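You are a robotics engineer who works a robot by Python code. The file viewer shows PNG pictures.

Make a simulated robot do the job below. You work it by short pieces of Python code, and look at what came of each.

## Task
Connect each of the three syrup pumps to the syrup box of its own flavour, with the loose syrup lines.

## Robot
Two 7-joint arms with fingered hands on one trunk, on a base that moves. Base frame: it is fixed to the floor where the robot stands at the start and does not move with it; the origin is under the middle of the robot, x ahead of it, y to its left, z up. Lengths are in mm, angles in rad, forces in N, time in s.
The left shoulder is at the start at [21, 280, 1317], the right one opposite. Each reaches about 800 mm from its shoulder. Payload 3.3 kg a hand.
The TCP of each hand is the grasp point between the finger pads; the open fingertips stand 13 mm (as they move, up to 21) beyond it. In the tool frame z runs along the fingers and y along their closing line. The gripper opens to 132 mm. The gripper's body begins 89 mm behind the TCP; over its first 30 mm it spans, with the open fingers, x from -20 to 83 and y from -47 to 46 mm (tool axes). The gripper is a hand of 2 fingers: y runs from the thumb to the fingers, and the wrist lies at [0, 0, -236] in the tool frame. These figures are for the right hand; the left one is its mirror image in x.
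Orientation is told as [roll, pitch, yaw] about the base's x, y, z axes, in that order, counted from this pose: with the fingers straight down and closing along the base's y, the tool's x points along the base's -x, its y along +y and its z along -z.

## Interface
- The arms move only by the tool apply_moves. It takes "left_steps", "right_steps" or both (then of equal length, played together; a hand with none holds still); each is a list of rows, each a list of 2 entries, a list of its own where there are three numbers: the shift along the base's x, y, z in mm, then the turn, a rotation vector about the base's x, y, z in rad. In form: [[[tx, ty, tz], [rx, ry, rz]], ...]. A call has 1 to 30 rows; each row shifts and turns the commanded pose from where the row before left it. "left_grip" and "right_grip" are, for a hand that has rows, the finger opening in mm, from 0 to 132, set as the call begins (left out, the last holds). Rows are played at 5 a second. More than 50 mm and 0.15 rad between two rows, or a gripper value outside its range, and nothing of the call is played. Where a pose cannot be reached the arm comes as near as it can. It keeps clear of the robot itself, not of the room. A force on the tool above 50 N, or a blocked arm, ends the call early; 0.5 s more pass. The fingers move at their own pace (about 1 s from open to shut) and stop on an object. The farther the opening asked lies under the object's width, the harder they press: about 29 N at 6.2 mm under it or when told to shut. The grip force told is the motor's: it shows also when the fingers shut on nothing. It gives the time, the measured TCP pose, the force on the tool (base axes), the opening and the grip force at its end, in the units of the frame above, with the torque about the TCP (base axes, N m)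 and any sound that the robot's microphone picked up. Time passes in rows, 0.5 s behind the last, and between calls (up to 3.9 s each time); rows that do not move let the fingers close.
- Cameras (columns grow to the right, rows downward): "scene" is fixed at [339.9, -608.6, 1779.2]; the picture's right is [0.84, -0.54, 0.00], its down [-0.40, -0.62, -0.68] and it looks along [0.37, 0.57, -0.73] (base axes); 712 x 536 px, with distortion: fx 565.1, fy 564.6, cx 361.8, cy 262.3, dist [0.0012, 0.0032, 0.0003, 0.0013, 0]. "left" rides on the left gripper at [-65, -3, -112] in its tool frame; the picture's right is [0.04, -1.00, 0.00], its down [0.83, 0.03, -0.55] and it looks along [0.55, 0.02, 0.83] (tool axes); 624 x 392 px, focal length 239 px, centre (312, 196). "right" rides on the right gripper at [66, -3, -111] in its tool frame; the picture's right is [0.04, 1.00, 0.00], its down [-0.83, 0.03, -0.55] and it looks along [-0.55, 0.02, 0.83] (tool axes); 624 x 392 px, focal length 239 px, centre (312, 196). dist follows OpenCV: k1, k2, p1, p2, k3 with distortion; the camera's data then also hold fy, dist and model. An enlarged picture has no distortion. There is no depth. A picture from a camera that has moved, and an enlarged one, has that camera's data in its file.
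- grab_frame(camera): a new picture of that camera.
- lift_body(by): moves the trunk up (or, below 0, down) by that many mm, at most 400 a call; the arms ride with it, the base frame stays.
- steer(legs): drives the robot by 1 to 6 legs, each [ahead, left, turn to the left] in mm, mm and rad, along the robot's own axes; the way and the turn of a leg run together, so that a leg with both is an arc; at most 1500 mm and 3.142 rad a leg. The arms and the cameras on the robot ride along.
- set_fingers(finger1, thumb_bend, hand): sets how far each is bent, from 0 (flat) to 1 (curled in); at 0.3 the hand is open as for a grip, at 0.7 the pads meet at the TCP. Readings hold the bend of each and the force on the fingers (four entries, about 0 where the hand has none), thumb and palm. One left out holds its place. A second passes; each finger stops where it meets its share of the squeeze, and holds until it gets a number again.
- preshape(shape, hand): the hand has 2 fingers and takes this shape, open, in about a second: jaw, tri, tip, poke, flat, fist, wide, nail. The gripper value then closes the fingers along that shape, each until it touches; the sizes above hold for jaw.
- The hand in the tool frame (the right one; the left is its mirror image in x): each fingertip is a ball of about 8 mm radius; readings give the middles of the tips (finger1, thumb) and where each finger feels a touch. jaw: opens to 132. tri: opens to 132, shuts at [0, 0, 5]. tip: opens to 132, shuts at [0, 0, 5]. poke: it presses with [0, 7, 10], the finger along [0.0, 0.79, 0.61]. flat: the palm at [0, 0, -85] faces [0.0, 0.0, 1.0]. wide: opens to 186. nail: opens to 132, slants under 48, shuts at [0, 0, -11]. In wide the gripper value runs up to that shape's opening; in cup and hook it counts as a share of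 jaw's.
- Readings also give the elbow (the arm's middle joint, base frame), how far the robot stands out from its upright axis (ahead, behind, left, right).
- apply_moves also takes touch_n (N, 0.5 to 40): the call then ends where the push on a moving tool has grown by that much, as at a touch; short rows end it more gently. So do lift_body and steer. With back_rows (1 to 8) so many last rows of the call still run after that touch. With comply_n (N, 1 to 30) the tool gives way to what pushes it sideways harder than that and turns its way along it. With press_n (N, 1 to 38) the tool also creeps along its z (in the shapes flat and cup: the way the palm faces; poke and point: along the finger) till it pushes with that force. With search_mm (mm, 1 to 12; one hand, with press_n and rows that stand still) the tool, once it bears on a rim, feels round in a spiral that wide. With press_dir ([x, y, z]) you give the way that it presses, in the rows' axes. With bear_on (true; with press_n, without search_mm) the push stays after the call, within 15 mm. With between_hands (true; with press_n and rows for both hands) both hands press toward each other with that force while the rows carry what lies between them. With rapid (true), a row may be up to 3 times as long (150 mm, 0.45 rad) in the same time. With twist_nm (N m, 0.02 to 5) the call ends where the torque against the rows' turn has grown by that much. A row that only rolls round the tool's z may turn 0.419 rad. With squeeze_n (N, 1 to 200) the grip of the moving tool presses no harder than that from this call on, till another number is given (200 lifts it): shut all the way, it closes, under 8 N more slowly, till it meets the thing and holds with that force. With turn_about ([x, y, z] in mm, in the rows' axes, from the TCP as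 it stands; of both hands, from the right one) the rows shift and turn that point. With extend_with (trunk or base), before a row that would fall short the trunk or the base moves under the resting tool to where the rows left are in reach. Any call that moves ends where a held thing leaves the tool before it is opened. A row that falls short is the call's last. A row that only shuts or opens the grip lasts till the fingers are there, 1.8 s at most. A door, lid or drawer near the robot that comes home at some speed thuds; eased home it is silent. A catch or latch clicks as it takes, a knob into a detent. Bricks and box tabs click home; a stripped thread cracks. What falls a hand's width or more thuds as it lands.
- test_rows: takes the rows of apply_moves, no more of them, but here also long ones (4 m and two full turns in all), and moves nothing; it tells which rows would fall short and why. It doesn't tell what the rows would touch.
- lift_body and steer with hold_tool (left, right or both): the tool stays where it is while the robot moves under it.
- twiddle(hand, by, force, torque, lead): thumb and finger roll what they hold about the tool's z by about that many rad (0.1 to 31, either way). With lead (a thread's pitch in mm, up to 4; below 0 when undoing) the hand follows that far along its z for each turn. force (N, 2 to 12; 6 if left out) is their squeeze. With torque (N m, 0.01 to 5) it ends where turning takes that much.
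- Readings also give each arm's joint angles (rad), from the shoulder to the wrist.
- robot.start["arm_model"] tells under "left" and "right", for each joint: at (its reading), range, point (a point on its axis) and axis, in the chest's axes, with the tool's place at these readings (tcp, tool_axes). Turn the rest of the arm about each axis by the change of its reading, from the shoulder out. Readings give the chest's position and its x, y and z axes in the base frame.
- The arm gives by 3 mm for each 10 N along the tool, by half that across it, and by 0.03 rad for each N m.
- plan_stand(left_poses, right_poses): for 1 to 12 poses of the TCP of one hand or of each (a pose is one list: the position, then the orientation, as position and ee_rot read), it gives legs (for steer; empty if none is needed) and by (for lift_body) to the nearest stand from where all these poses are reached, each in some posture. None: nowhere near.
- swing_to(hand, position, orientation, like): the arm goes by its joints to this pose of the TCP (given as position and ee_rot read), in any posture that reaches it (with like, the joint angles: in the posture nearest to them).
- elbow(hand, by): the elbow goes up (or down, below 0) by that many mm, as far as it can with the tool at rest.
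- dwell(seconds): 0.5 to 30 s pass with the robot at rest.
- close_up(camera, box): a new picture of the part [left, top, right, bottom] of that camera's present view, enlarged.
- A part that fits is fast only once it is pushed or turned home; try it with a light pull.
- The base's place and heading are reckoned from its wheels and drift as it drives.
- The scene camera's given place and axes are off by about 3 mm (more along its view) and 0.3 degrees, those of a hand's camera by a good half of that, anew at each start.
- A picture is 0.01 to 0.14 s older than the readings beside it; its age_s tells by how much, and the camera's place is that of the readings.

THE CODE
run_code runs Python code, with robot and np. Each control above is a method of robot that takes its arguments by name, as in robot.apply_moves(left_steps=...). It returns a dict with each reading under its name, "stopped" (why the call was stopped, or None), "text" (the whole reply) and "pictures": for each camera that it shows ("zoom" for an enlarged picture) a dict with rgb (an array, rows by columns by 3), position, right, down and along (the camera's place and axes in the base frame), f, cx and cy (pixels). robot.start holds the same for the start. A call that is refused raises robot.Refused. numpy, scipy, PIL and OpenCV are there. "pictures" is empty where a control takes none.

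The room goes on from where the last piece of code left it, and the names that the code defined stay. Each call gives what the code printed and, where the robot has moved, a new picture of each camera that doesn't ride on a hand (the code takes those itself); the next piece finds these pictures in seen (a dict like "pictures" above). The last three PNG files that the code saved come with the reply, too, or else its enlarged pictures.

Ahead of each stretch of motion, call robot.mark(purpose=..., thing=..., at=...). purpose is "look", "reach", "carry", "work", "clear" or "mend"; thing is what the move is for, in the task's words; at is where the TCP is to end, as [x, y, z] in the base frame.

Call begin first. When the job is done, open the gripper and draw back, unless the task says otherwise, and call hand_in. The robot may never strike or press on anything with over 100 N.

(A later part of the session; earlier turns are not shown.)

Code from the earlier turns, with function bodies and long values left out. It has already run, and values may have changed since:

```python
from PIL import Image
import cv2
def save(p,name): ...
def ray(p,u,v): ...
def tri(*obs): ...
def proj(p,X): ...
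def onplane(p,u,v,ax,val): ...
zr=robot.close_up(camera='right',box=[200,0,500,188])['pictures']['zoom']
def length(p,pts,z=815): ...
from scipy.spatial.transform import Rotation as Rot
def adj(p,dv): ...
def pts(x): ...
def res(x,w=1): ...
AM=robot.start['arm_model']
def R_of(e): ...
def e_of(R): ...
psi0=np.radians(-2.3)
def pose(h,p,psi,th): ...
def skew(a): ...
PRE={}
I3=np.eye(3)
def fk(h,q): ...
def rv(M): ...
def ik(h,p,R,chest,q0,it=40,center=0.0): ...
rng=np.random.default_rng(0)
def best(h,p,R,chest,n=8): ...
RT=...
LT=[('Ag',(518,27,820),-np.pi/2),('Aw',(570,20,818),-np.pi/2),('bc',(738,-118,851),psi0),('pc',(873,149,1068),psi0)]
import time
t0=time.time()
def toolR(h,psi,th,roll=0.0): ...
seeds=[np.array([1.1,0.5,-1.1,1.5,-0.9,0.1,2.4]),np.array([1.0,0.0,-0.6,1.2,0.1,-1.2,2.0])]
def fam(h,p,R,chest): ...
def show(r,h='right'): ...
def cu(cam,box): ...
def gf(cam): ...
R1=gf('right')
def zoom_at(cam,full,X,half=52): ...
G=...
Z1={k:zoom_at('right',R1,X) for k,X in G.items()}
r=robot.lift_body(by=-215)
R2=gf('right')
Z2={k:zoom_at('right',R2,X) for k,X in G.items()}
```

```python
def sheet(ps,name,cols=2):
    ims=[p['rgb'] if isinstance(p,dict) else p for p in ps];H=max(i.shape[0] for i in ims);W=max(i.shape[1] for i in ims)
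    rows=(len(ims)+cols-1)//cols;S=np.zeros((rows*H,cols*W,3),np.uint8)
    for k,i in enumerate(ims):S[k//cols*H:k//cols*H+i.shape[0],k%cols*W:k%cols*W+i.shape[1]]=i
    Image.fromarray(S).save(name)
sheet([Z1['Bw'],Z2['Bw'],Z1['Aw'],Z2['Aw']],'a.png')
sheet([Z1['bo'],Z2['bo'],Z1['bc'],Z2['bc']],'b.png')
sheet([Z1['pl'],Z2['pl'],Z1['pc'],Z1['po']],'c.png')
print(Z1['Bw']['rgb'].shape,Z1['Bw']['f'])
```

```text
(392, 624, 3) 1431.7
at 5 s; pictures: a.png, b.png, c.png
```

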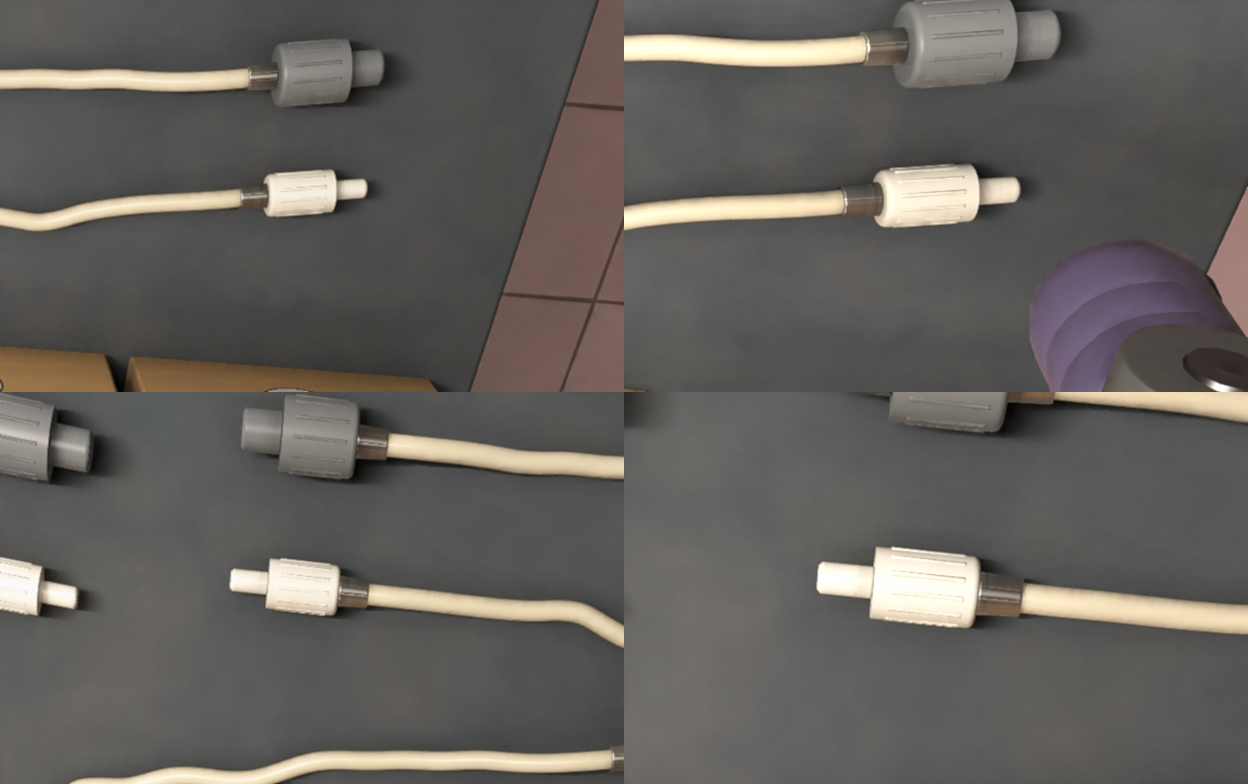

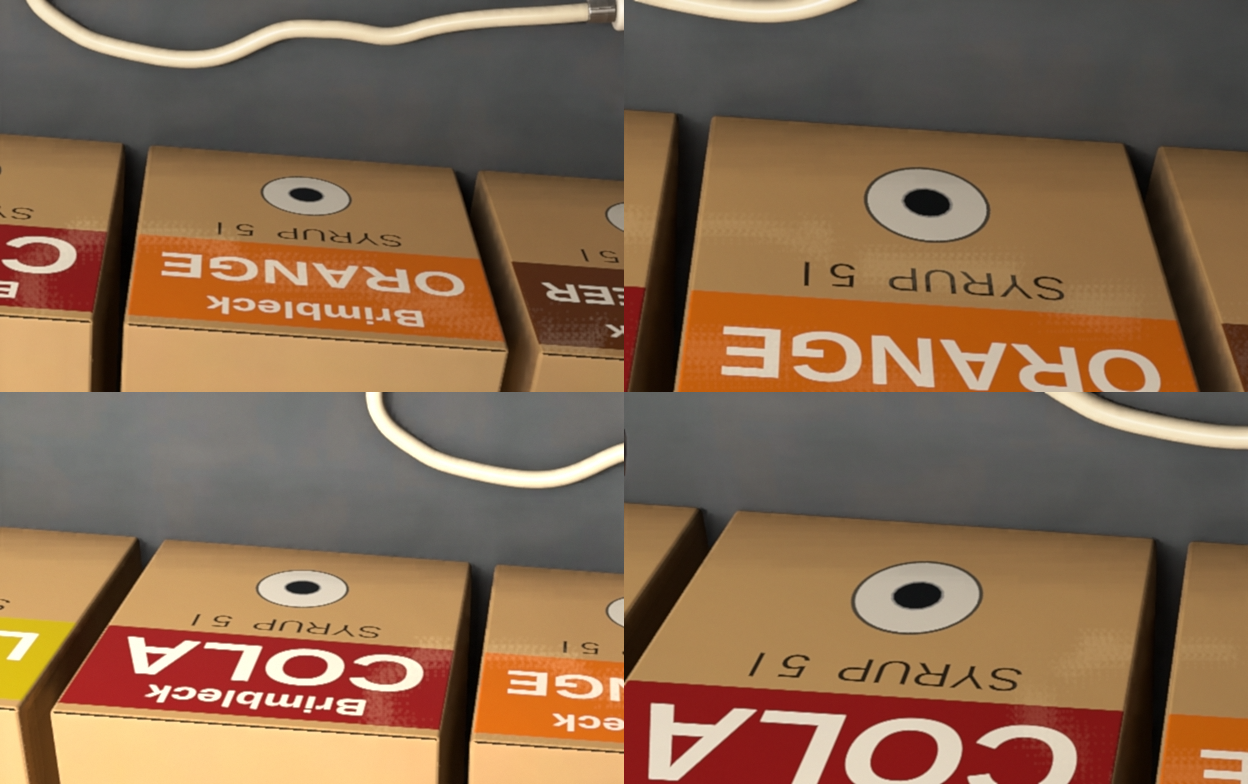

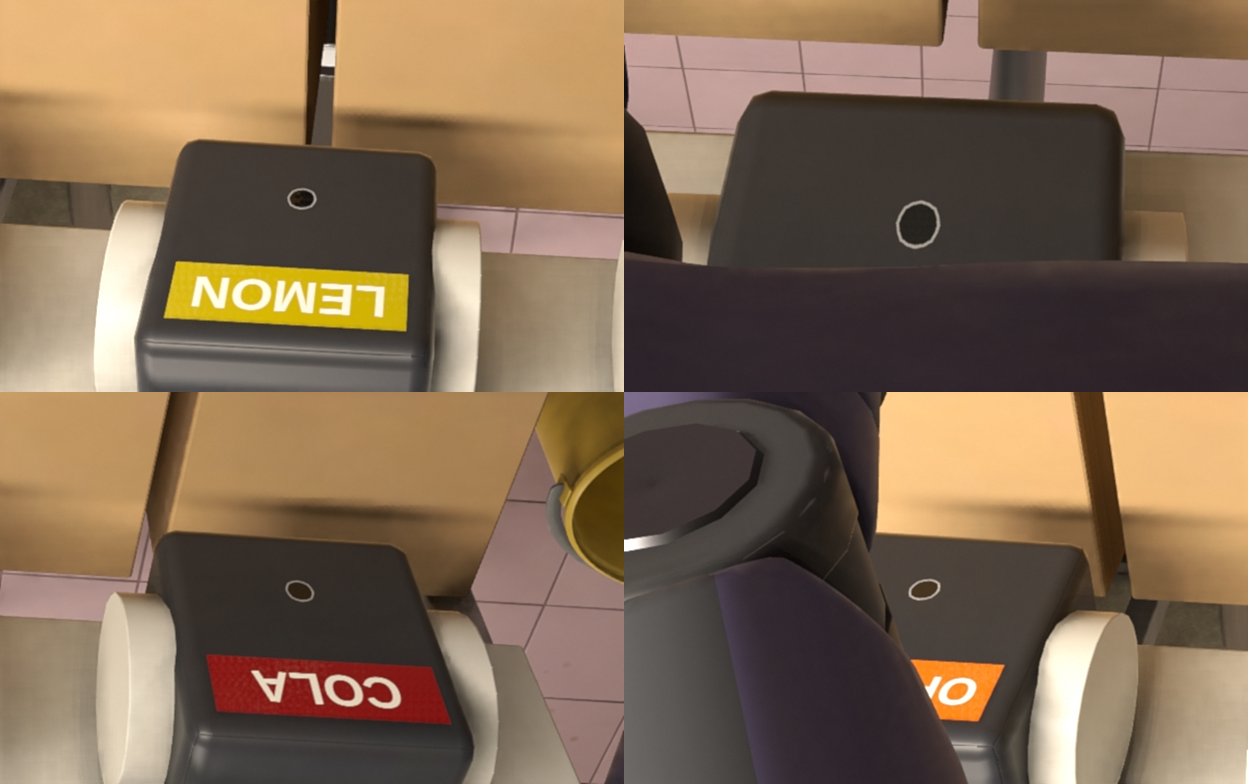

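```python
print('bo',tri((Z1['bo'],306,195),(Z2['bo'],926.5-624,203)))
print('bc',tri((Z1['bc'],303,587.5-392),(Z2['bc'],917.5-624,595.5-392)))
print('pl',tri((Z1['pl'],302,199),(Z2['pl'],918-624,224.5)))
print('pc',onplane(Z1['pc'],300,591-392,2,1068),'po',onplane(Z1['po'],924-624,589.5-392,2,1068))
print('Bw tip',tri((Z1['Bw'],367,188),(Z2['Bw'],1019-624,189)))
print('Bw front',tri((Z1['Bw'],335,190),(Z2['Bw'],976-624,192)))
print('Bw ferrule end',tri((Z1['Bw'],241,198),(Z2['Bw'],845-624,202)))
print('Bg tip',tri((Z1['Bw'],382,67),(Z2['Bw'],1057-624,33)))
print('Bg ferrule end',tri((Z1['Bw'],249,78),(Z2['Bw'],866-624,49)))
print('Aw tip',tri((Z1['Aw'],231,579.5-392),(Z2['Aw'],818-624,578-392)))
print('Aw ferrule end',tri((Z1['Aw'],368,595-392),(Z2['Aw'],1022-624,597-392)))
print('box corner bottom',tri((Z1['bo'],150,146),(Z2['bo'],713-624,117)),tri((Z1['bo'],453,169),(Z2['bo'],1124-624,144)))
p=Z2['Aw']
for n,a,b in[('body d',(298,157),(294,231)),('nose d',(220,171),(218,204)),('body l',(248,190),(355,200)),('nose l',(194,186),(248,190)),('ferr l',(355,200),(398,204)),('hose',(450,198),(448,228))]:
    print(n,np.linalg.norm(onplane(p,*a,2,816)-onplane(p,*b,2,816)))
p=Z1['Aw']
for n,a,b in[('body d',(320,3),(316,85)),('nose d',(262,17),(260,61)),('body l',(280,41),(357,48)),('nose l',(242,38),(280,41))]:
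    print(n,np.linalg.norm(onplane(p,*a,2,820)-onplane(p,*b,2,820)))
p=Z2['bo'];print('hole',np.linalg.norm(onplane(p,279,202,0,762)-onplane(p,326,204,0,764)),np.linalg.norm(onplane(p,241,201,0,762)-onplane(p,365,209,0,764)))
p=Z2['pl'];print('ring',np.linalg.norm(onplane(p,272,224,0,880)-onplane(p,316,225,0,880)))
```

```text
bo (array([756.04,  35.5 , 863.38]), [0.1, 0.1])
bc (array([ 749.03, -120.03,  864.36]), [0.0, 0.0])
pl (array([ 871.91,  -47.35, 1077.27]), [0.3, 0.3])
pc [ 889.61  145.74 1068.  ] po [ 873.02 -242.88 1068.  ]
Bw tip (array([673.56, 211.38, 826.59]), [0.3, 0.3])
Bw front (array([674.32, 197.  , 828.54]), [0.4, 0.4])
Bw ferrule end (array([679.69, 156.66, 828.02]), [0.4, 0.4])
Bg tip (array([621.29, 204.89, 831.32]), [0.6, 0.6])
Bg ferrule end (array([628.31, 150.39, 830.77]), [0.3, 0.3])
Aw tip (array([566.47, -12.58, 827.88]), [0.1, 0.1])
Aw ferrule end (array([570.76,  43.18, 820.5 ]), [0.3, 0.3])
box corner bottom (array([753.47, -36.25, 820.95]), [0.2, 0.2]) (array([760.22, 107.42, 818.91]), [0.2, 0.2])
body d 19.453765921321022
nose d 8.650036833441007
body l 29.854223631079382
nose l 14.969064470578436
ferr l 12.056701017810935
hose 7.991194019634496
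body d 27.133995176076706
nose d 14.520878200443146
body l 29.66370839214906
nose l 14.578894995127813
hole 16.146796709596703 41.16722445812544
ring 10.789004850313848
at 5 s; pictures: none, as the robot has not moved
```

```python
from scipy.interpolate import CubicSpline, PchipInterpolator
from scipy.spatial.transform import Slerp
ST={'r':r}
CMD={}
def cur(h):
    r=ST['r'];return np.array(r[h+'_position'],float),R_of(r[h+'_ee_rot'])
def rows_for(h,way,vmax=40,wmax=0.125,start=None,nmin=2,rfrac=None):
    # way: list of (position, rotation); a smooth path, eased at both ends
    p0,Ra_=start if start is not None else cur(h)
    P=[p0]+[np.array(w[0],float) for w in way];Rs=[Ra_]+[w[1] for w in way]
    seg=[max(np.linalg.norm(P[i+1]-P[i])/vmax,np.linalg.norm(rv(Rs[i+1]@Rs[i].T))/wmax,1e-3) for i in range(len(way))]
    s=np.r_[0,np.cumsum(seg)];sp=PchipInterpolator(s,np.array(P)) if len(P)>2 else (lambda t:P[0]+np.outer(t/s[-1],P[1]-P[0]))
    sl=Slerp(s,Rot.from_matrix(np.array(Rs)))
    n=max(nmin,int(np.ceil(s[-1]))+1)
    while True:
        w=np.minimum(1,np.minimum((np.arange(n)+1)/2.2,(n-np.arange(n))/2.6));t=np.clip(np.r_[0,np.cumsum(w)]/w.sum()*s[-1],0,s[-1])
        pp=sp(t);RR=sl(t).as_matrix()
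        rows=[[list(map(float,pp[i+1]-pp[i])),list(map(float,rv(RR[i+1]@RR[i].T)))] for i in range(n)]
        if max(np.linalg.norm(a) for a,b in rows)<=min(49,vmax*1.2) and max(np.linalg.norm(b) for a,b in rows)<=min(0.147,wmax*1.2):return rows
        n+=1
def test(h,rows):
    r=robot.test_rows(**{h+'_steps':rows});print(len(rows),r['text'])
def move(h,rows,grip=None,**kw):
    a={h+'_steps':rows}
    if grip is not None:a[h+'_grip']=grip
    r=robot.apply_moves(**a,**kw);ST['r']=r;show(r,h)
    if 'sound' in r['text'].lower() or r['stopped']:print([l for l in r['text'].split('\n') if not l.startswith(('left_','right_'))])
    return r
TH=np.radians(45)
Rg=toolR('right',np.radians(92),TH,0.07)
print(Rg)
rows=rows_for('right',[((672,140,900),Rg)])
test('right',rows)
```

```text
[[ 0.02  1.   -0.07]
 [ 0.71  0.03  0.7 ]
 [ 0.71 -0.07 -0.71]]
15 every row is in reach
right fingertips at the last pose, as now bent (base frame): [[745.0, 146.0, 891.0], [597.0, 141.0, 901.0]]
at 5 s; pictures: scene
```

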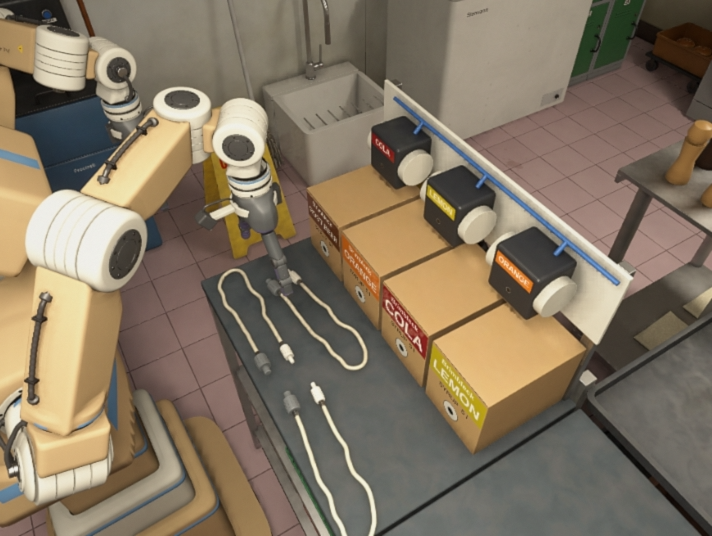

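```python
Rg=toolR('right',np.radians(92),TH,-0.08)
def longrows(h,way,start=None):
    p,R=start if start is not None else cur(h);rows=[]
    for pp,RR in way:
        rows.append([list(map(float,np.array(pp)-p)),list(map(float,rv(RR@R.T)))]);p=np.array(pp,float);R=RR
    return rows
Rins=toolR('right',psi0,TH,0)
test('right',longrows('right',[((672,140,900),Rg),((675,178,830),Rg),((660,150,900),Rg),((680,-100,1080),toolR('right',0.6,TH)),((790,-238,1078),Rins),((850,-241,1078),Rins)]))
rows=rows_for('right',[((672,140,900),Rg)])
robot.mark(purpose='reach',thing='white plug of the rear syrup line',at=[675,178,830])
r=move('right',rows,grip=38)
R3=gf('right');save(R3,'a.png')
Z3=zoom_at('right',R3,(655,180,828),half=110);save(Z3,'b.png')
```

```text
6 right hand would fall short: row 4, 5, 6 (row 4: joint 5, 7 at its end (1 is at the shoulder); short by 150.0 mm and 0.506 rad; another posture of the arm reaches the last pose; with extend_with the robot looks for a place from which the rows are in reach)
right fingertips at the last pose, as now bent (base frame): [[850.0, -316.0, 1074.0], [856.0, -168.0, 1074.0]]
t 8.9 stopped None pos [674.1, 139.1, 899.5] rot [0.117, 0.783, -1.454] F [0.0, -0.2, 0.0] T [-0.02, 0.0, 0.0] w 37.6 gf 0.0 tips [[-0.3, 26.0, 4.8], [-0.1, -27.2, 4.5]] q [1.627, 0.246, -1.44, 1.103, -1.028, 0.4, 2.478] elbow [483.6, -195.3, 1105.8]
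at 9 s; pictures: scene, a.png, b.png
```

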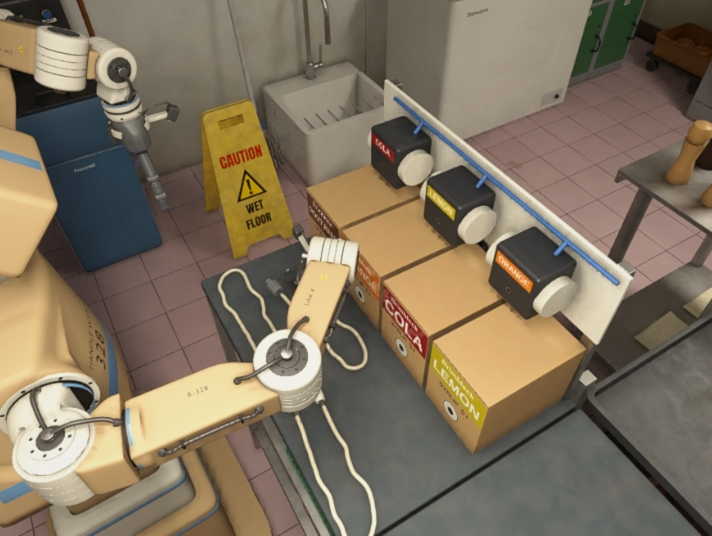

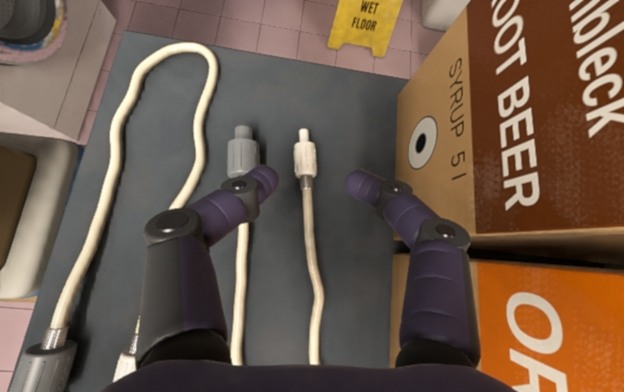

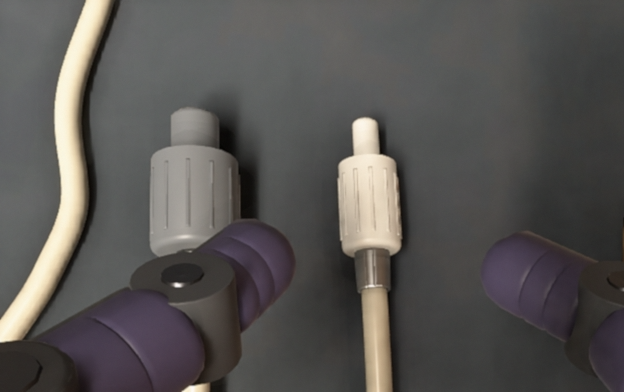

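```python
a=tri((Z1['Bw'],367,188),(Z2['Bw'],1019-624,189),(Z3,365,121));print('Bw tip',a)
b=tri((Z1['Bw'],241,198),(Z2['Bw'],845-624,202),(Z3,375,288));print('Bw ferr',b)
print('Bg tip',tri((Z1['Bw'],382,67),(Z2['Bw'],1057-624,33),(Z3,195,114)))
print('heading',np.degrees(np.arctan2(*(a[0]-b[0])[[1,0]])))
p,R=cur('right')
for t in r['right_fingertips']:print('tip proj',proj(Z3,p+R@np.array(t)))
print('rb port',tri((R3,422,142),(R2,407,213)))
chest=np.array(r['chest position']);CA=np.array(r['chest axes']).T
def ikw(h,p,R,q0,**kw):
    r=ST['r'];c=np.array(r['chest position']);C=np.array(r['chest axes']).T
    return ik(h,C.T@(np.array(p)-c),C.T@R,np.zeros(3),q0,**kw)
def fkw(h,q):
    r=ST['r'];c=np.array(r['chest position']);C=np.array(r['chest axes']).T
    p,R,P,A=fk(h,np.array(q));return C@p+c,C@R,P@C.T+c,A@C.T
q=np.array(r['right_joint angles']);print(fkw('right',q)[0],fkw('right',q)[2])
for pos,ps in[((675,178,830),1.6),((660,150,900),1.6),((670,80,980),1.3),((680,0,1050),1.0),((700,-100,1080),0.6),((740,-180,1080),0.25),((790,-238,1078),psi0),((850,-241,1078),psi0)]:
    q,ep,er=ikw('right',pos,toolR('right',ps,TH),q,center=0.3);print(pos,q,round(ep,1),round(er,3),fkw('right',q)[2][3].round())
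```

```text
Bw tip (array([670.47, 207.15, 832.73]), [2.2, 1.0, 3.1])
Bw ferr (array([675.72, 152.67, 837.75]), [1.6, 1.0, 1.6])
Bg tip (array([619.86, 201.87, 835.1 ]), [1.7, 1.3, 2.6])
heading 95.50996105512695
tip proj [525.82 269.59]
tip proj [252.67 259.76]
rb port (array([739.41, 174.84, 893.89]), [1.2, 1.2])
[671.85 139.16 901.26] [[ 196.96  -83.12 1100.3 ]
 [ 196.91 -149.12 1100.29]
 [ 281.56 -170.52 1099.86]
 [ 486.14 -193.17 1102.69]
 [ 637.06  -63.62 1123.48]
 [ 662.69  -28.62 1067.58]
 [ 664.87   10.4  1028.87]]
(675, 178, 830) [ 1.51 -0.03 -1.45  0.62 -1.07  0.47  2.26] 0.0 0.0 [ 486. -113. 1069.]
(660, 150, 900) [ 1.6   0.17 -1.34  0.99 -1.16  0.4   2.44] 0.0 0.0 [ 489. -173. 1097.]
(670, 80, 980) [ 1.67  0.45 -1.17  1.4  -1.23  0.21  2.87] 0.0 0.0 [ 470. -253. 1121.]
(680, 0, 1050) [ 1.75  0.56 -0.99  1.37 -1.45  0.14  2.98] 15.4 0.051 [ 452. -285. 1147.]
(700, -100, 1080) [ 1.96  0.67 -1.2   1.12 -1.45  0.18  2.98] 46.2 0.14 [ 425. -309. 1189.]
(740, -180, 1080) [ 2.06  0.52 -1.32  0.66 -1.45  0.03  2.98] 58.3 0.128 [ 436. -271. 1217.]
(790, -238, 1078) [ 1.85  0.42 -0.58  0.54 -1.45 -0.88  2.98] 33.9 0.044 [ 457. -255. 1182.]
(850, -241, 1078) [ 1.47  0.18  0.2   0.93 -0.66 -1.58  1.99] 0.0 0.0 [ 483. -207. 1083.]
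at 9 s; pictures: none, as the robot has not moved
```

```python
def toolpt(pic,u,v,xt,pose_):
    p,R=pose_;o,d=ray(pic,u,v);o=R.T@(o-p);d=R.T@d;return o+d*(xt-o[0])/d[0]
ps3=cur('right')
print('DIP',toolpt(Z3,182,275,10,ps3),'edge',toolpt(Z3,130,280,10,ps3),'PIP',toolpt(R3,171,222,11,ps3),toolpt(R3,443,230,11,ps3),'tip',toolpt(Z3,256,260,0,ps3),toolpt(Z3,522,272,0,ps3))
for z in (820,825,830,835,840):
    L=lambda p,a,b:np.linalg.norm(onplane(p,*a,2,z)-onplane(p,*b,2,z))
    print(z,L(Z1['Bw'],(367,188),(241,198)),L(Z2['Bw'],(395,189),(221,202)),L(Z3,(365,121),(375,288)),'|',L(Z1['Bw'],(367,188),(382,67)),L(Z2['Bw'],(395,189),(433,33)),L(Z3,(365,121),(195,114)))
q0=np.array(r['right_joint angles'])
for roll in (0,-0.3,0.3):
  q1,ep,er=ikw('right',(790,-238,1078),toolR('right',psi0,TH,roll),seeds[1],center=0.3);print('roll',roll,q1,ep,er,fkw('right',q1)[2][3].round())
q1,ep,er=ikw('right',(790,-238,1078),toolR('right',psi0,TH,0),seeds[1],center=0.3)
ax_t=toolR('right',0,TH).T@np.array([1,0,0])
for s in np.linspace(0,1,9):
    p,R,P,A=fkw('right',q0+(q1-q0)*s);print(round(s,2),p.round(),'plug',R@ax_t,'z',R[:,2],'elbow',P[3].round(),'wrist',P[5].round())
```

```text
DIP [ 10.   -33.65 -18.54] edge [ 10.   -41.08 -20.54] PIP [ 11.   -49.52 -46.16] [ 11.    44.55 -45.9 ] tip [  0.   -26.52   4.28] [ 0.   24.95  3.29]
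820 55.4303783935761 55.352230786511534 55.607625771603175 | 51.745992471660415 51.921972333894104 53.80140761839291
825 54.99031505288396 54.68517570352152 54.231199391117926 | 51.335179574934024 51.296255627050435 52.469689608036596
830 54.5502517121919 54.01812062053149 52.85477301063269 | 50.92436667820765 50.670538920206766 51.1379715976804
835 54.110188371499824 53.35106553754146 51.47834663014749 | 50.51355378148115 50.044822213362984 49.80625358732409
840 53.670125030807725 52.684010454551455 50.10192024966224 | 50.10274088475477 49.41910550651908 48.474535576967895
roll 0 [ 1.26  0.11  0.14  1.45  0.05 -1.87  1.38] 4.889855783314162e-13 0.0 [ 477. -185. 1023.]
roll -0.3 [ 1.24  0.21 -0.14  1.49  0.03 -1.85  1.41] 1.2710574864626038e-13 0.0 [ 471. -206. 1017.]
roll 0.3 [ 1.32  0.03  0.42  1.4   0.06 -1.89  1.37] 2.1268859807002749e-13 0.0 [ 481. -169. 1035.]
0.0 [672. 139. 901.] plug [-0.03  1.    0.  ] z [ 0.04  0.71 -0.7 ] elbow [ 486. -193. 1103.] wrist [ 663.  -29. 1068.]
0.12 [732. 175. 972.] plug [0.02 0.99 0.13] z [ 0.31  0.78 -0.55] elbow [ 487. -189. 1095.] wrist [ 659.   -8. 1102.]
0.25 [ 788.  176. 1060.] plug [0.14 0.95 0.26] z [ 0.57  0.75 -0.34] elbow [ 487. -187. 1087.] wrist [ 655.   -1. 1140.]
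0.38 [ 834.  135. 1144.] plug [0.31 0.86 0.41] z [ 0.78  0.61 -0.14] elbow [ 486. -185. 1078.] wrist [ 651.  -10. 1178.]
0.5 [ 866.   57. 1204.] plug [0.5  0.69 0.52] z [ 0.92  0.38 -0.04] elbow [ 486. -184. 1069.] wrist [ 647.  -33. 1213.]
0.62 [ 878.  -41. 1223.] plug [0.7  0.46 0.55] z [ 0.99  0.12 -0.07] elbow [ 484. -184. 1059.] wrist [ 644.  -70. 1240.]
0.75 [ 868. -135. 1199.] plug [0.86 0.21 0.46] z [ 0.97 -0.08 -0.24] elbow [ 483. -184. 1048.] wrist [ 639. -117. 1256.]
0.88 [ 838. -205. 1144.] plug [0.97 0.02 0.26] z [ 0.87 -0.14 -0.48] elbow [ 480. -185. 1036.] wrist [ 633. -173. 1258.]
1.0 [ 790. -238. 1078.] plug [ 1.   -0.04  0.  ] z [ 0.71 -0.03 -0.71] elbow [ 477. -185. 1023.] wrist [ 623. -231. 1245.]
at 9 s; pictures: none, as the robot has not moved
```

```python
def plug_on(pic,tip,fer,z):
    a=onplane(pic,*tip,2,z);b=onplane(pic,*fer,2,z);d=(a-b)/np.linalg.norm(a-b)
    return a,d,np.linalg.norm(a-b)
tip,d,Ln=plug_on(Z3,(365,120),(375,288),826);print(tip,d,Ln,np.degrees(np.arctan2(d[1],d[0])))
c=tip-d*30.5
Rg=toolR('right',np.radians(94),TH,-0.05)
BALL=np.array([0,-0.5,4.7])
tcp=c-Rg@BALL;print(c,tcp)
rows=rows_for('right',[(tcp+np.array([0,-4,22]),Rg)],vmax=25)
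robot.mark(purpose='reach',thing='white plug of the rear syrup line',at=list(map(float,tcp)))
r=move('right',rows,grip=31)
R4=gf('right');save(R4,'a.png')
Z4=zoom_at('right',R4,c,half=110);save(Z4,'b.png')
```

```text
[669.63 207.69 826.  ] [-0.13  0.99  0.  ] 54.29521841725813 97.1888612273793
[673.45 177.43 826.  ] [674.01 174.13 829.34]
t 10.2 stopped None pos [672.9, 171.8, 850.0] rot [0.07, 0.787, -1.449] F [-0.2, -0.8, 0.4] T [0.01, 0.01, -0.02] w 30.4 gf 0.1 tips [[-0.1, 22.5, 5.1], [-0.2, -24.2, 4.9]] q [1.564, 0.089, -1.527, 0.871, -0.972, 0.478, 2.382] elbow [488.1, -144.9, 1081.8]
at 10 s; pictures: scene, a.png, b.png
```

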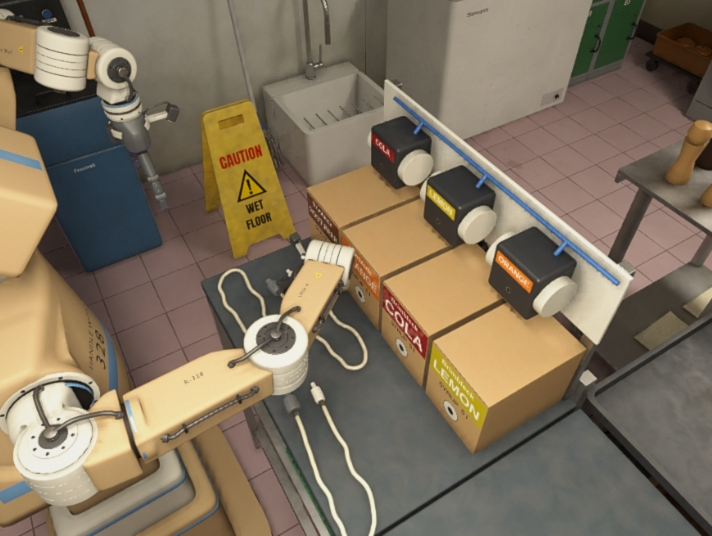

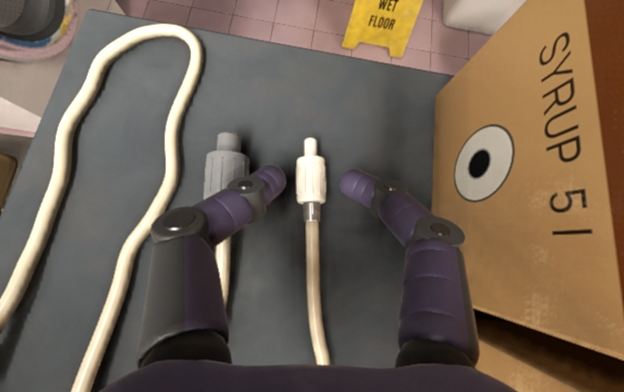

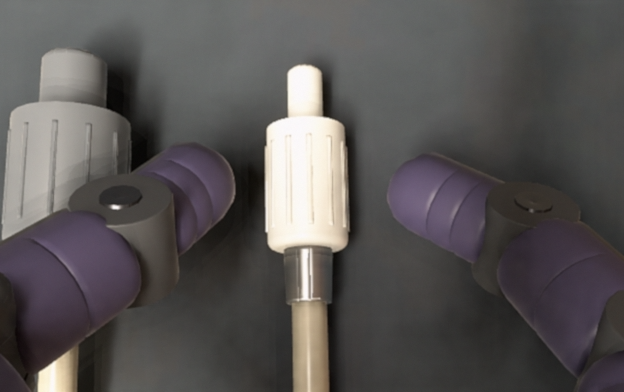

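```python
print(tri((Z3,365,120),(Z4,305,69)),tri((Z3,375,288),(Z4,310,301)),tri((Z3,195,114),(Z4,74,58)))
for z in (820,824,828,832):
    print(z,plug_on(Z3,(365,120),(375,288),z),plug_on(Z4,(305,69),(310,301),z), np.linalg.norm(onplane(Z4,265,180,2,z)-onplane(Z4,349,178,2,z)))
```

```text
(array([668.97, 206.59, 828.72]), [0.6, 0.6]) (array([675.72, 153.52, 827.33]), [0.6, 0.6]) (array([621.4 , 195.15, 843.9 ]), [0.4, 0.4])
820 (array([669.89, 210.75, 820.  ]), array([-0.13,  0.99,  0.  ]), np.float64(55.95731694023544)) (array([668.64, 210.99, 820.  ]), array([-0.12,  0.99,  0.  ]), np.float64(57.096046001085774)) 20.072747723320486
824 (array([669.72, 208.71, 824.  ]), array([-0.13,  0.99,  0.  ]), np.float64(54.849251258250575)) (array([668.54, 209.1 , 824.  ]), array([-0.12,  0.99,  0.  ]), np.float64(55.62164842843023)) 19.55440691703714
828 (array([669.55, 206.67, 828.  ]), array([-0.13,  0.99,  0.  ]), np.float64(53.74118557626571)) (array([668.44, 207.21, 828.  ]), array([-0.12,  0.99,  0.  ]), np.float64(54.14725085577472)) 19.036066110753907
832 (array([669.38, 204.63, 832.  ]), array([-0.13,  0.99,  0.  ]), np.float64(52.63311989428083)) (array([668.34, 205.33, 832.  ]), array([-0.12,  0.99,  0.  ]), np.float64(52.67285328311918)) 18.51772530447067
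at 10 s; pictures: none, as the robot has not moved
```

```python
tip,d,Ln=plug_on(Z4,(305,69),(310,301),827);c=tip-d*30.5
Rg=toolR('right',np.radians(96),TH,-0.04)
BALL=np.array([0,-0.8,5.0]);tcp=c-Rg@BALL+np.array([0,0,-0.8]);print(c,tcp)
r=move('right',rows_for('right',[(tcp,Rg)],vmax=10),touch_n=3)
Z5=cu('right',[202,110,422,250]);save(Z5,'a.png')
```

```text
[672.2  177.42 827.  ] [673.23 173.97 829.76]
t 11.7 stopped stopped in row 4 (right hand): the force on the tool changed by as much as was asked; the commanded pose now lies on the row's line, as far along as the tool got pos [674.1, 172.1, 834.4] rot [0.054, 0.785, -1.434] F [0.5, 0.0, 0.4] T [-0.01, 0.0, -0.04] w 31.8 gf 0.0 tips [[0.3, 23.9, 5.1], [-0.2, -24.2, 4.9]] q [1.559, 0.03, -1.588, 0.75, -0.962, 0.56, 2.327] elbow [488.0, -131.3, 1078.1]
['time: 11.7', "right joints allow a turn about the tool's z of: [1.047, -6.283]", 'trunk travel left (down, up): [-383.0, 378.0]', 'robot x, y, heading: [162.0, 136.9, -0.002]', 'stands out: [575.0, 302.0, 402.0, 335.0]', 'chest position: [181.3, 132.1, 1100.5]', 'chest axes: [[0.998, -0.0012, -0.0637], [0.0012, 1.0, -0.0003], [0.0637, 0.0003, 0.998]]', "stopped in row 4 (right hand): the force on the tool changed by as much as was asked; the commanded pose now lies on the row's line, as far along as the tool got"]
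at 12 s; pictures: scene, a.png
```

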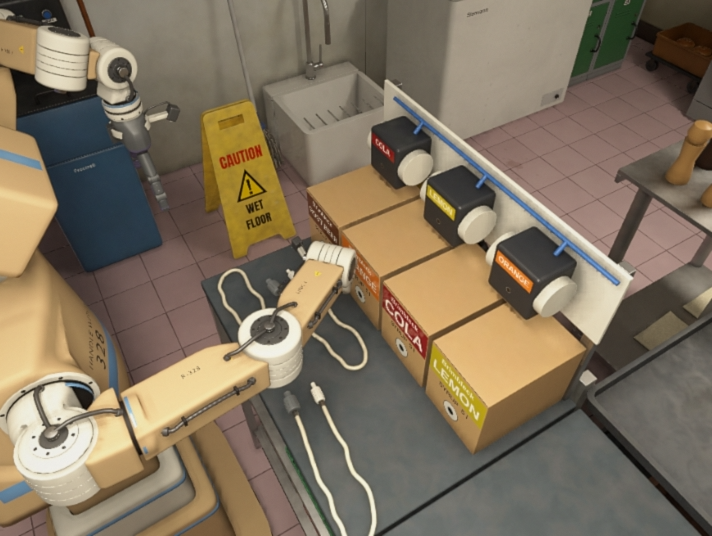

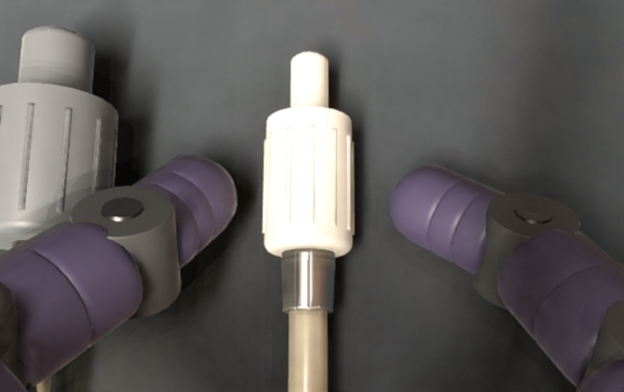

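```python
print(r['text'])
print(tri((Z3,365,120),(Z4,305,69),(Z5,310,55)),tri((Z3,375,288),(Z4,310,301),(Z5,308,310)))
for z in (824,828,832):
    print(z,plug_on(Z5,(310,55),(308,310),z), np.linalg.norm(onplane(Z5,263,185,2,z)-onplane(Z5,355,185,2,z)))
R5=gf('right');save(R5,'a.png')
save(cu('scene',[250,200,410,320]),'b.png')
```

```text
time: 11.7
left_position: [462.9, 307.1, 1109.2]
left_ee_rot: [0.001, 0.002, -0.003]
left_contact_force: [0.3, 0.4, 0.2]
left_wrist_torque: [-0.01, -0.01, -0.01]
left_width: 131.8
left_gripper_force: 0.0
left_shape: jaw
left_bend: [0.3, 0.3]
left_finger forces: [0.0, 0.1, 0.0, 0.0, 0.0, 0.0]
left_fingertips: [[-0.1, 75.2, 5.4], [0.4, -74.9, 4.7]]
left_joint angles: [2.819, 0.293, -1.944, 1.752, -1.459, 1.105, -1.847]
left_elbow: [314.2, 470.1, 1360.3]
right_position: [674.1, 172.1, 834.4]
right_ee_rot: [0.054, 0.785, -1.434]
right_contact_force: [0.5, 0.0, 0.4]
right_wrist_torque: [-0.01, 0.0, -0.04]
right_width: 31.8
right_gripper_force: 0.0
right_shape: jaw
right_bend: [0.61, 0.6]
right_finger forces: [0.1, 0.2, 0.1, 0.0, 0.0, 0.1]
right_fingertips: [[0.3, 23.9, 5.1], [-0.2, -24.2, 4.9]]
right_joint angles: [1.559, 0.03, -1.588, 0.75, -0.962, 0.56, 2.327]
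right_elbow: [488.0, -131.3, 1078.1]
right joints allow a turn about the tool's z of: [1.047, -6.283]
trunk travel left (down, up): [-383.0, 378.0]
robot x, y, heading: [162.0, 136.9, -0.002]
stands out: [575.0, 302.0, 402.0, 335.0]
chest position: [181.3, 132.1, 1100.5]
chest axes: [[0.998, -0.0012, -0.0637], [0.0012, 1.0, -0.0003], [0.0637, 0.0003, 0.998]]
stopped in row 4 (right hand): the force on the tool changed by as much as was asked; the commanded pose now lies on the row's line, as far along as the tool got
(array([669.88, 217.37, 806.43]), [0.6, 0.9, 0.4]) (array([675.78, 152.47, 831.37]), [0.3, 1.1, 1.0])
824 (array([670.18, 208.05, 824.  ]), array([-0.12,  0.99,  0.  ]), np.float64(55.94496566282142)) 19.440634556749124
828 (array([670.17, 206.  , 828.  ]), array([-0.12,  0.99,  0.  ]), np.float64(54.293453761335925)) 18.866741285701245
832 (array([670.16, 203.95, 832.  ]), array([-0.12,  0.99,  0.  ]), np.float64(52.641941859850384)) 18.292848014653245
at 12 s; pictures: a.png, b.png
```

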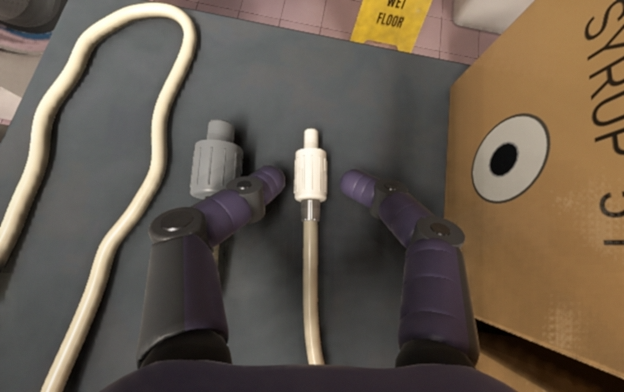

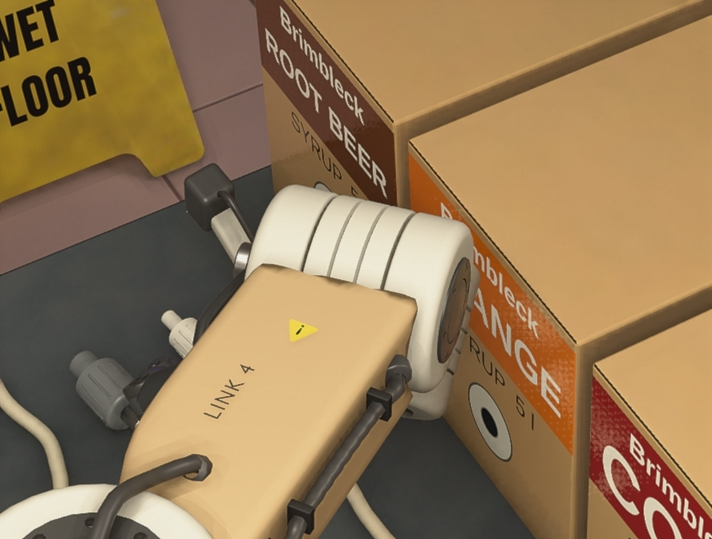

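```python
print(onplane(Z3,195,114,2,831),onplane(Z4,74,58,2,831),onplane(Z5,57,37,2,831))
r=move('right',[[[0,0.5,-1.5],[0,0,0]],[[0,0.3,-1.5],[0,0,0]]],touch_n=6)
print(r['right_finger forces'],[l for l in r['text'].split('\n') if 'touch' in l])
```

```text
[618.72 201.01 831.  ] [616.89 201.27 831.  ] [618.69 200.07 831.  ]
t 12.6 stopped None pos [672.2, 173.3, 834.3] rot [0.053, 0.787, -1.435] F [-0.1, 0.7, 5.5] T [0.02, 0.11, -0.01] w 31.9 gf 0.3 tips [[0.3, 23.9, 5.1], [0.4, -23.4, 3.8]] q [1.555, 0.028, -1.588, 0.747, -0.96, 0.564, 2.325] elbow [486.6, -129.3, 1078.2]
[0.1, 0.0, 0.0, 0.0, 5.3, 0.1] ['right_touch: [-, [-4.2, -26.6, 14.0]]']
at 13 s; pictures: scene
```

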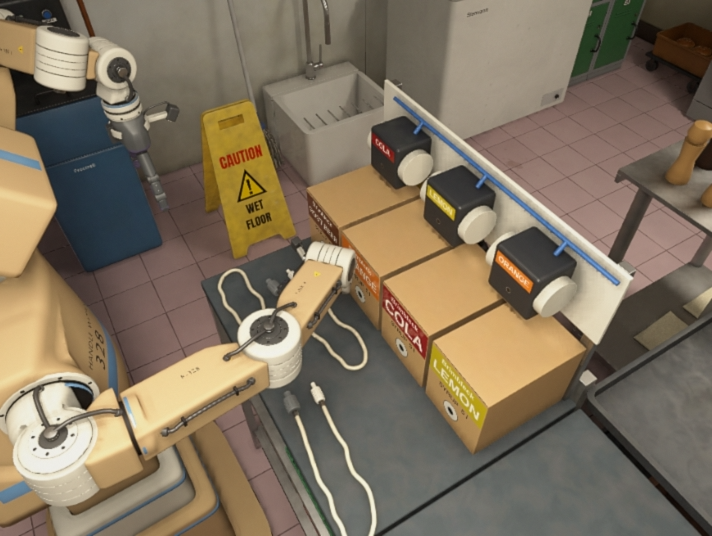

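```python
r=move('right',[[[0,0,2.5],[0,0,0]],[[0,0,0],[0,0,0]],[[0,0,0],[0,0,0]]],grip=0)
print(r['right_finger forces'],[l for l in r['text'].split('\n') if 'touch' in l])
Z6=cu('right',[202,110,422,250]);save(Z6,'a.png')
GR={'R':cur('right')[1],'p':cur('right')[0]}
```

```text
t 14.4 stopped None pos [670.6, 173.8, 834.2] rot [0.058, 0.785, -1.434] F [-0.4, 0.0, 0.4] T [0.01, -0.01, 0.03] w 14.9 gf 28.7 tips [[0.4, 13.2, 4.3], [-0.2, -12.7, 3.6]] q [1.553, 0.047, -1.566, 0.789, -0.97, 0.532, 2.334] elbow [485.6, -134.6, 1076.7]
[26.2, 0.1, 0.0, 0.1, 25.8, 0.0] ['right_touch: [[0.8, 8.6, 5.0], [-1.3, -8.7, 4.0]]']
at 14 s; pictures: scene, a.png
```

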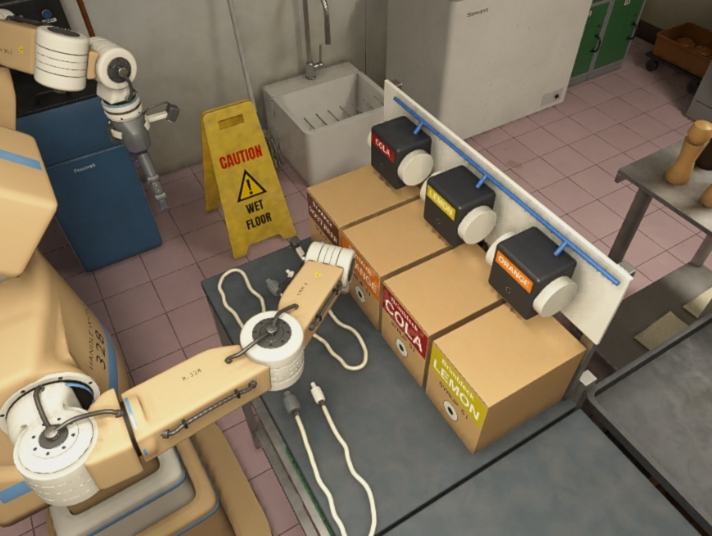

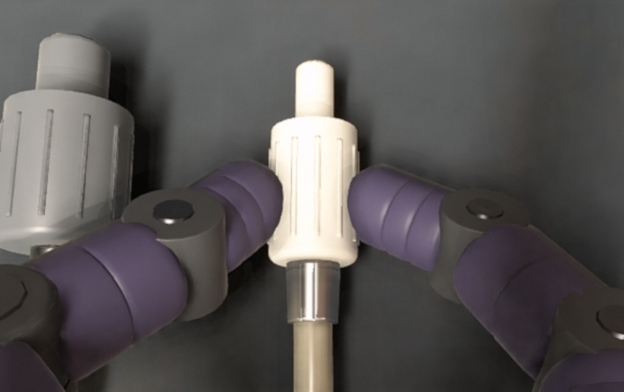

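```python
def chain(h,way,q,chest,C=np.eye(3),sub=4,verbose=False):
    rg=PRE[h][7];mn=9;out=[]
    for (p0,Ra_),(p1,Rb_) in zip(way[:-1],way[1:]):
        w=rv(Rb_@Ra_.T)
        for s in np.arange(1,sub+1)/sub:
            p=np.array(p0)+(np.array(p1)-np.array(p0))*s;R=cv2.Rodrigues(w*s)[0]@Ra_
            q,ep,er=ik(h,C.T@(p-chest),C.T@R,np.zeros(3),q,it=9,center=0.15)
            mg=min(np.min(np.minimum(q-rg[:,0],rg[:,1]-q)),q[3]-.2)-(ep/50+er*3);mn=min(mn,mg)
        if verbose:print(np.round(p1),q,round(mg,2),(C@fk(h,q)[2][3]+chest).round())
    return mn,q
def pitchR(h,psi,up,roll=0):
    # plug's nose raised by 'up'
    return Rot.from_rotvec(np.array([np.sin(psi),-np.cos(psi),0])*up).as_matrix()@toolR(h,psi,TH,roll)
q0=np.array(r['right_joint angles']);p0,Rg0=cur('right')
for dz in (80,130,180):
  ch=np.array([177,132,1100+dz]);C=Rot.from_euler('y',0.064-dz*0.00026).as_matrix()
  for up in (0,0.25,0.5):
   for roll in (0,0.4,-0.4):
    way=[(p0+[0,0,dz],Rg0),((690,40,1040),pitchR('right',1.15,up,roll)),((730,-130,1085),pitchR('right',0.45,up,roll)),((790,-238,1080),toolR('right',psi0,TH,0)),((850,-241,1080),toolR('right',psi0,TH,0))]
    print(dz,up,roll,round(chain('right',way,q0,ch,C)[0],2),end=' | ')
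   print()
  print([ (n,round(fam('right',p,toolR('right',ps,TH),ch)[0],2)) for n,p,ps in [('Bg',(622,170,836),1.6),('Bg2',(622,170,836),2.0),('Cg',(521,-92,836),1.5),('Cw',(574,-100,834),1.5),('bo',(740,36,866),psi0),('bl',(728,-278,866),psi0),('pl',(857,-47,1080),psi0),('po',(849,-240,1080),psi0)]])
```

```text
80 0 0 -1.19 | 80 0 0.4 -1.09 | 80 0 -0.4 -1.17 | 
80 0.25 0 -0.89 | 80 0.25 0.4 -0.91 | 80 0.25 -0.4 -0.84 | 
80 0.5 0 -0.73 | 80 0.5 0.4 -0.77 | 80 0.5 -0.4 -0.68 | 
[('Bg', np.float64(0.4)), ('Bg2', np.float64(0.08)), ('Cg', np.float64(0.5)), ('Cw', np.float64(0.46)), ('bo', np.float64(0.41)), ('bl', np.float64(0.49)), ('pl', np.float64(0.32)), ('po', np.float64(0.52))]
130 0 0 -0.87 | 130 0 0.4 -0.84 | 130 0 -0.4 -0.79 | 
130 0.25 0 -0.47 | 130 0.25 0.4 -0.52 | 130 0.25 -0.4 -0.4 | 
130 0.5 0 -0.32 | 130 0.5 0.4 -0.34 | 130 0.5 -0.4 -0.32 | 
[('Bg', np.float64(0.45)), ('Bg2', np.float64(-0.05)), ('Cg', np.float64(0.54)), ('Cw', np.float64(0.49)), ('bo', np.float64(0.37)), ('bl', np.float64(0.61)), ('pl', np.float64(0.34)), ('po', np.float64(0.59))]
180 0 0 -0.41 | 180 0 0.4 -0.44 | 180 0 -0.4 -0.32 | 
180 0.25 0 0.02 | 180 0.25 0.4 -0.03 | 180 0.25 -0.4 0.06 | 
180 0.5 0 0.05 | 180 0.5 0.4 0.04 | 180 0.5 -0.4 0.09 | 
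[('Bg', np.float64(0.2)), ('Bg2', np.float64(-0.14)), ('Cg', np.float64(0.57)), ('Cw', np.float64(0.52)), ('bo', np.float64(0.33)), ('bl', np.float64(0.69)), ('pl', np.float64(0.35)), ('po', np.float64(0.6))]
at 14 s; pictures: none, as the robot has not moved
```

```python
robot.mark(purpose='carry',thing='white plug of the rear line to the orange pump',at=[790,-238,1080])
r=robot.lift_body(by=130);ST['r']=r;show(r);print(r['chest position'],r['chest axes'])
Z7=cu('right',[202,110,422,250]);save(Z7,'a.png')
Rins=toolR('right',psi0,TH,0)
def tq(h,way):
    rows=rows_for(h,way)
    if len(rows)>30:print('too many',len(rows));return rows
    t=robot.test_rows(**{h+'_steps':rows})['text'];print(len(rows),t.split('\n')[0][:230]);return rows
for up in (0,0.3):
  for mid in ([((680,60,975),1.0),((700,-110,1010),0.3)],[((690,90,975),0.6),((700,-80,1020),0.0)],[((690,40,1020),1.15),((730,-130,1075),0.45)]):
    print(up,mid,end=' ')
    tq('right',[(p,pitchR('right',ps,up)) for p,ps in mid]+[((785,-238,1082),Rins)])
```

```text
t 15.7 stopped the held thing left the tool; the commanded pose is now the measured one pos [673.8, 174.8, 875.1] rot [0.058, 0.784, -1.435] F [0.3, 0.5, 0.3] T [-0.03, 0.02, 0.03] w 9.4 gf 29.2 tips [[-0.6, 3.6, 0.9], [-0.3, -6.0, 0.2]] q [1.529, -0.021, -1.449, 0.621, -1.11, 0.497, 2.178] elbow [483.2, -113.3, 1112.1]
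[178.8, 132.0, 1135.1] [[0.9987, -0.0012, -0.0502], [0.0012, 1.0, -0.0004], [0.0502, 0.0004, 0.9987]]
0 [((680, 60, 975), 1.0), ((700, -110, 1010), 0.3)] 17 right hand would fall short: row 7, 8, 9, 10, 11, 12, 13 (row 7: joint 5, 7 at its end (1 is at the shoulder); short by 27.0 mm and 0.122 rad; another posture of the arm reaches the last pose; with extend_with the robot looks for 
0 [((690, 90, 975), 0.6), ((700, -80, 1020), 0.0)] 20 right hand would fall short: row 7, 8, 9, 10, 11, 12, 13, 14, 15 (row 7: joint 5, 7 at its end (1 is at the shoulder); short by 8.0 mm and 0.052 rad; another posture of the arm reaches the last pose; with extend_with the robot loo
0 [((690, 40, 1020), 1.15), ((730, -130, 1075), 0.45)] 16 right hand would fall short: row 7, 8, 9, 10, 11, 12, 13, 14, 15 (row 7: joint 5, 7 at its end (1 is at the shoulder); short by 4.0 mm and 0.017 rad; another posture of the arm reaches the last pose; with extend_with the robot loo
0.3 [((680, 60, 975), 1.0), ((700, -110, 1010), 0.3)] 17 right hand would fall short: row 9, 10, 11, 12, 13, 14, 15, 16, 17 (row 9: joint 5, 7 at its end (1 is at the shoulder); short by 18.0 mm and 0.07 rad; another posture of the arm reaches the last pose; with extend_with the robot l
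0.3 [((690, 90, 975), 0.6), ((700, -80, 1020), 0.0)] 20 right hand would fall short: row 10, 11, 12, 13, 14, 15, 16, 17, 18, 19 (row 10: joint 5, 7 at its end (1 is at the shoulder); short by 6.0 mm and 0.035 rad; another posture of the arm reaches the last pose; with extend_with the r
0.3 [((690, 40, 1020), 1.15), ((730, -130, 1075), 0.45)] 17 right hand would fall short: row 9, 10, 11, 12, 13, 14, 15, 16, 17 (row 9: joint 5, 7 at its end (1 is at the shoulder); short by 11.0 mm and 0.052 rad; another posture of the arm reaches the last pose; with extend_with the robot
at 16 s; pictures: scene, a.png
```

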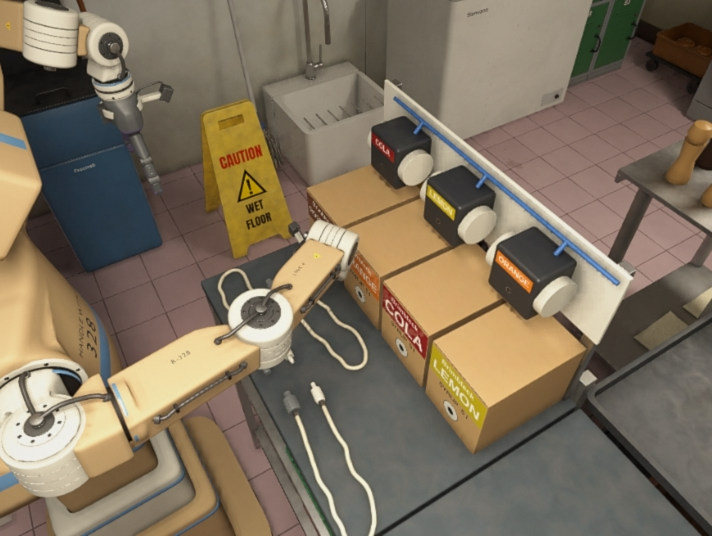

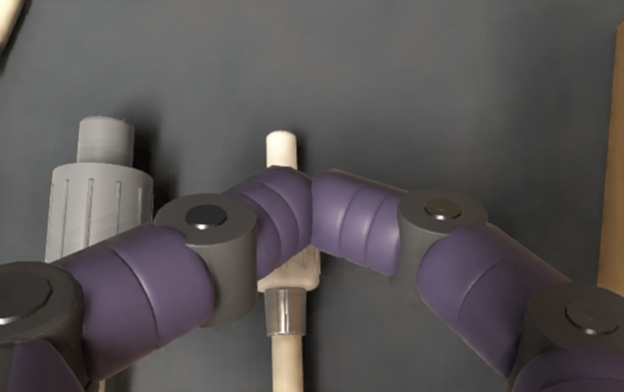

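```python
print(plug_on(Z7,(281,135),(285,333),828))
robot.mark(purpose='mend',thing='white plug of the rear syrup line',at=[668,175,830])
p,R=cur('right')
r=move('right',[[[-8,0,0],[0,0,0]],[[-8,0,0],[0,0,0]]])
r=robot.preshape(shape='nail',hand='right');ST['r']=r;show(r)
r=move('right',[[[4,0,-4],[0,0,0]],[[4,0,-4],[0,0,0]],[[2,0,-2],[0,0,0]],[[0,0,0],[0,0,0]],[[0,0,0],[0,0,0]]],grip=29)
print(r['right_bend'])
R8=gf('right');save(R8,'a.png')
Z8=cu('right',[202,130,422,270]);save(Z8,'b.png')
```

```text
(array([663.07, 205.  , 828.  ]), array([-0.15,  0.99,  0.  ]), np.float64(53.40042761521074))
t 17.0 stopped None pos [655.8, 173.9, 874.8] rot [0.058, 0.785, -1.435] F [0.2, 0.0, 0.1] T [0.03, -0.01, -0.02] w 0.0 gf 29.1 tips [[-0.2, 4.7, 4.7], [-0.3, -4.7, 3.9]] q [1.466, 0.072, -1.325, 0.838, -1.138, 0.339, 2.232] elbow [479.9, -142.1, 1099.6]
t 17.9 stopped None pos [655.8, 174.3, 876.5] rot [0.057, 0.786, -1.433] F [-0.4, 0.4, 0.6] T [0.03, -0.02, -0.02] w 131.9 gf 0.1 tips [[-0.4, 69.2, 7.3], [0.0, -70.9, 6.2]] q [1.466, 0.07, -1.323, 0.838, -1.138, 0.339, 2.232] elbow [482.1, -141.2, 1097.4]
t 19.4 stopped None pos [663.8, 172.6, 866.2] rot [0.058, 0.786, -1.433] F [-0.1, 0.0, -0.2] T [-0.01, -0.02, 0.01] w 48.3 gf 0.1 tips [[0.3, 24.4, -9.6], [0.5, -37.0, -3.3]] q [1.482, 0.016, -1.389, 0.698, -1.117, 0.419, 2.175] elbow [480.3, -124.4, 1104.3]
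[0.64, 0.4]
at 20 s; pictures: scene, a.png, b.png
```

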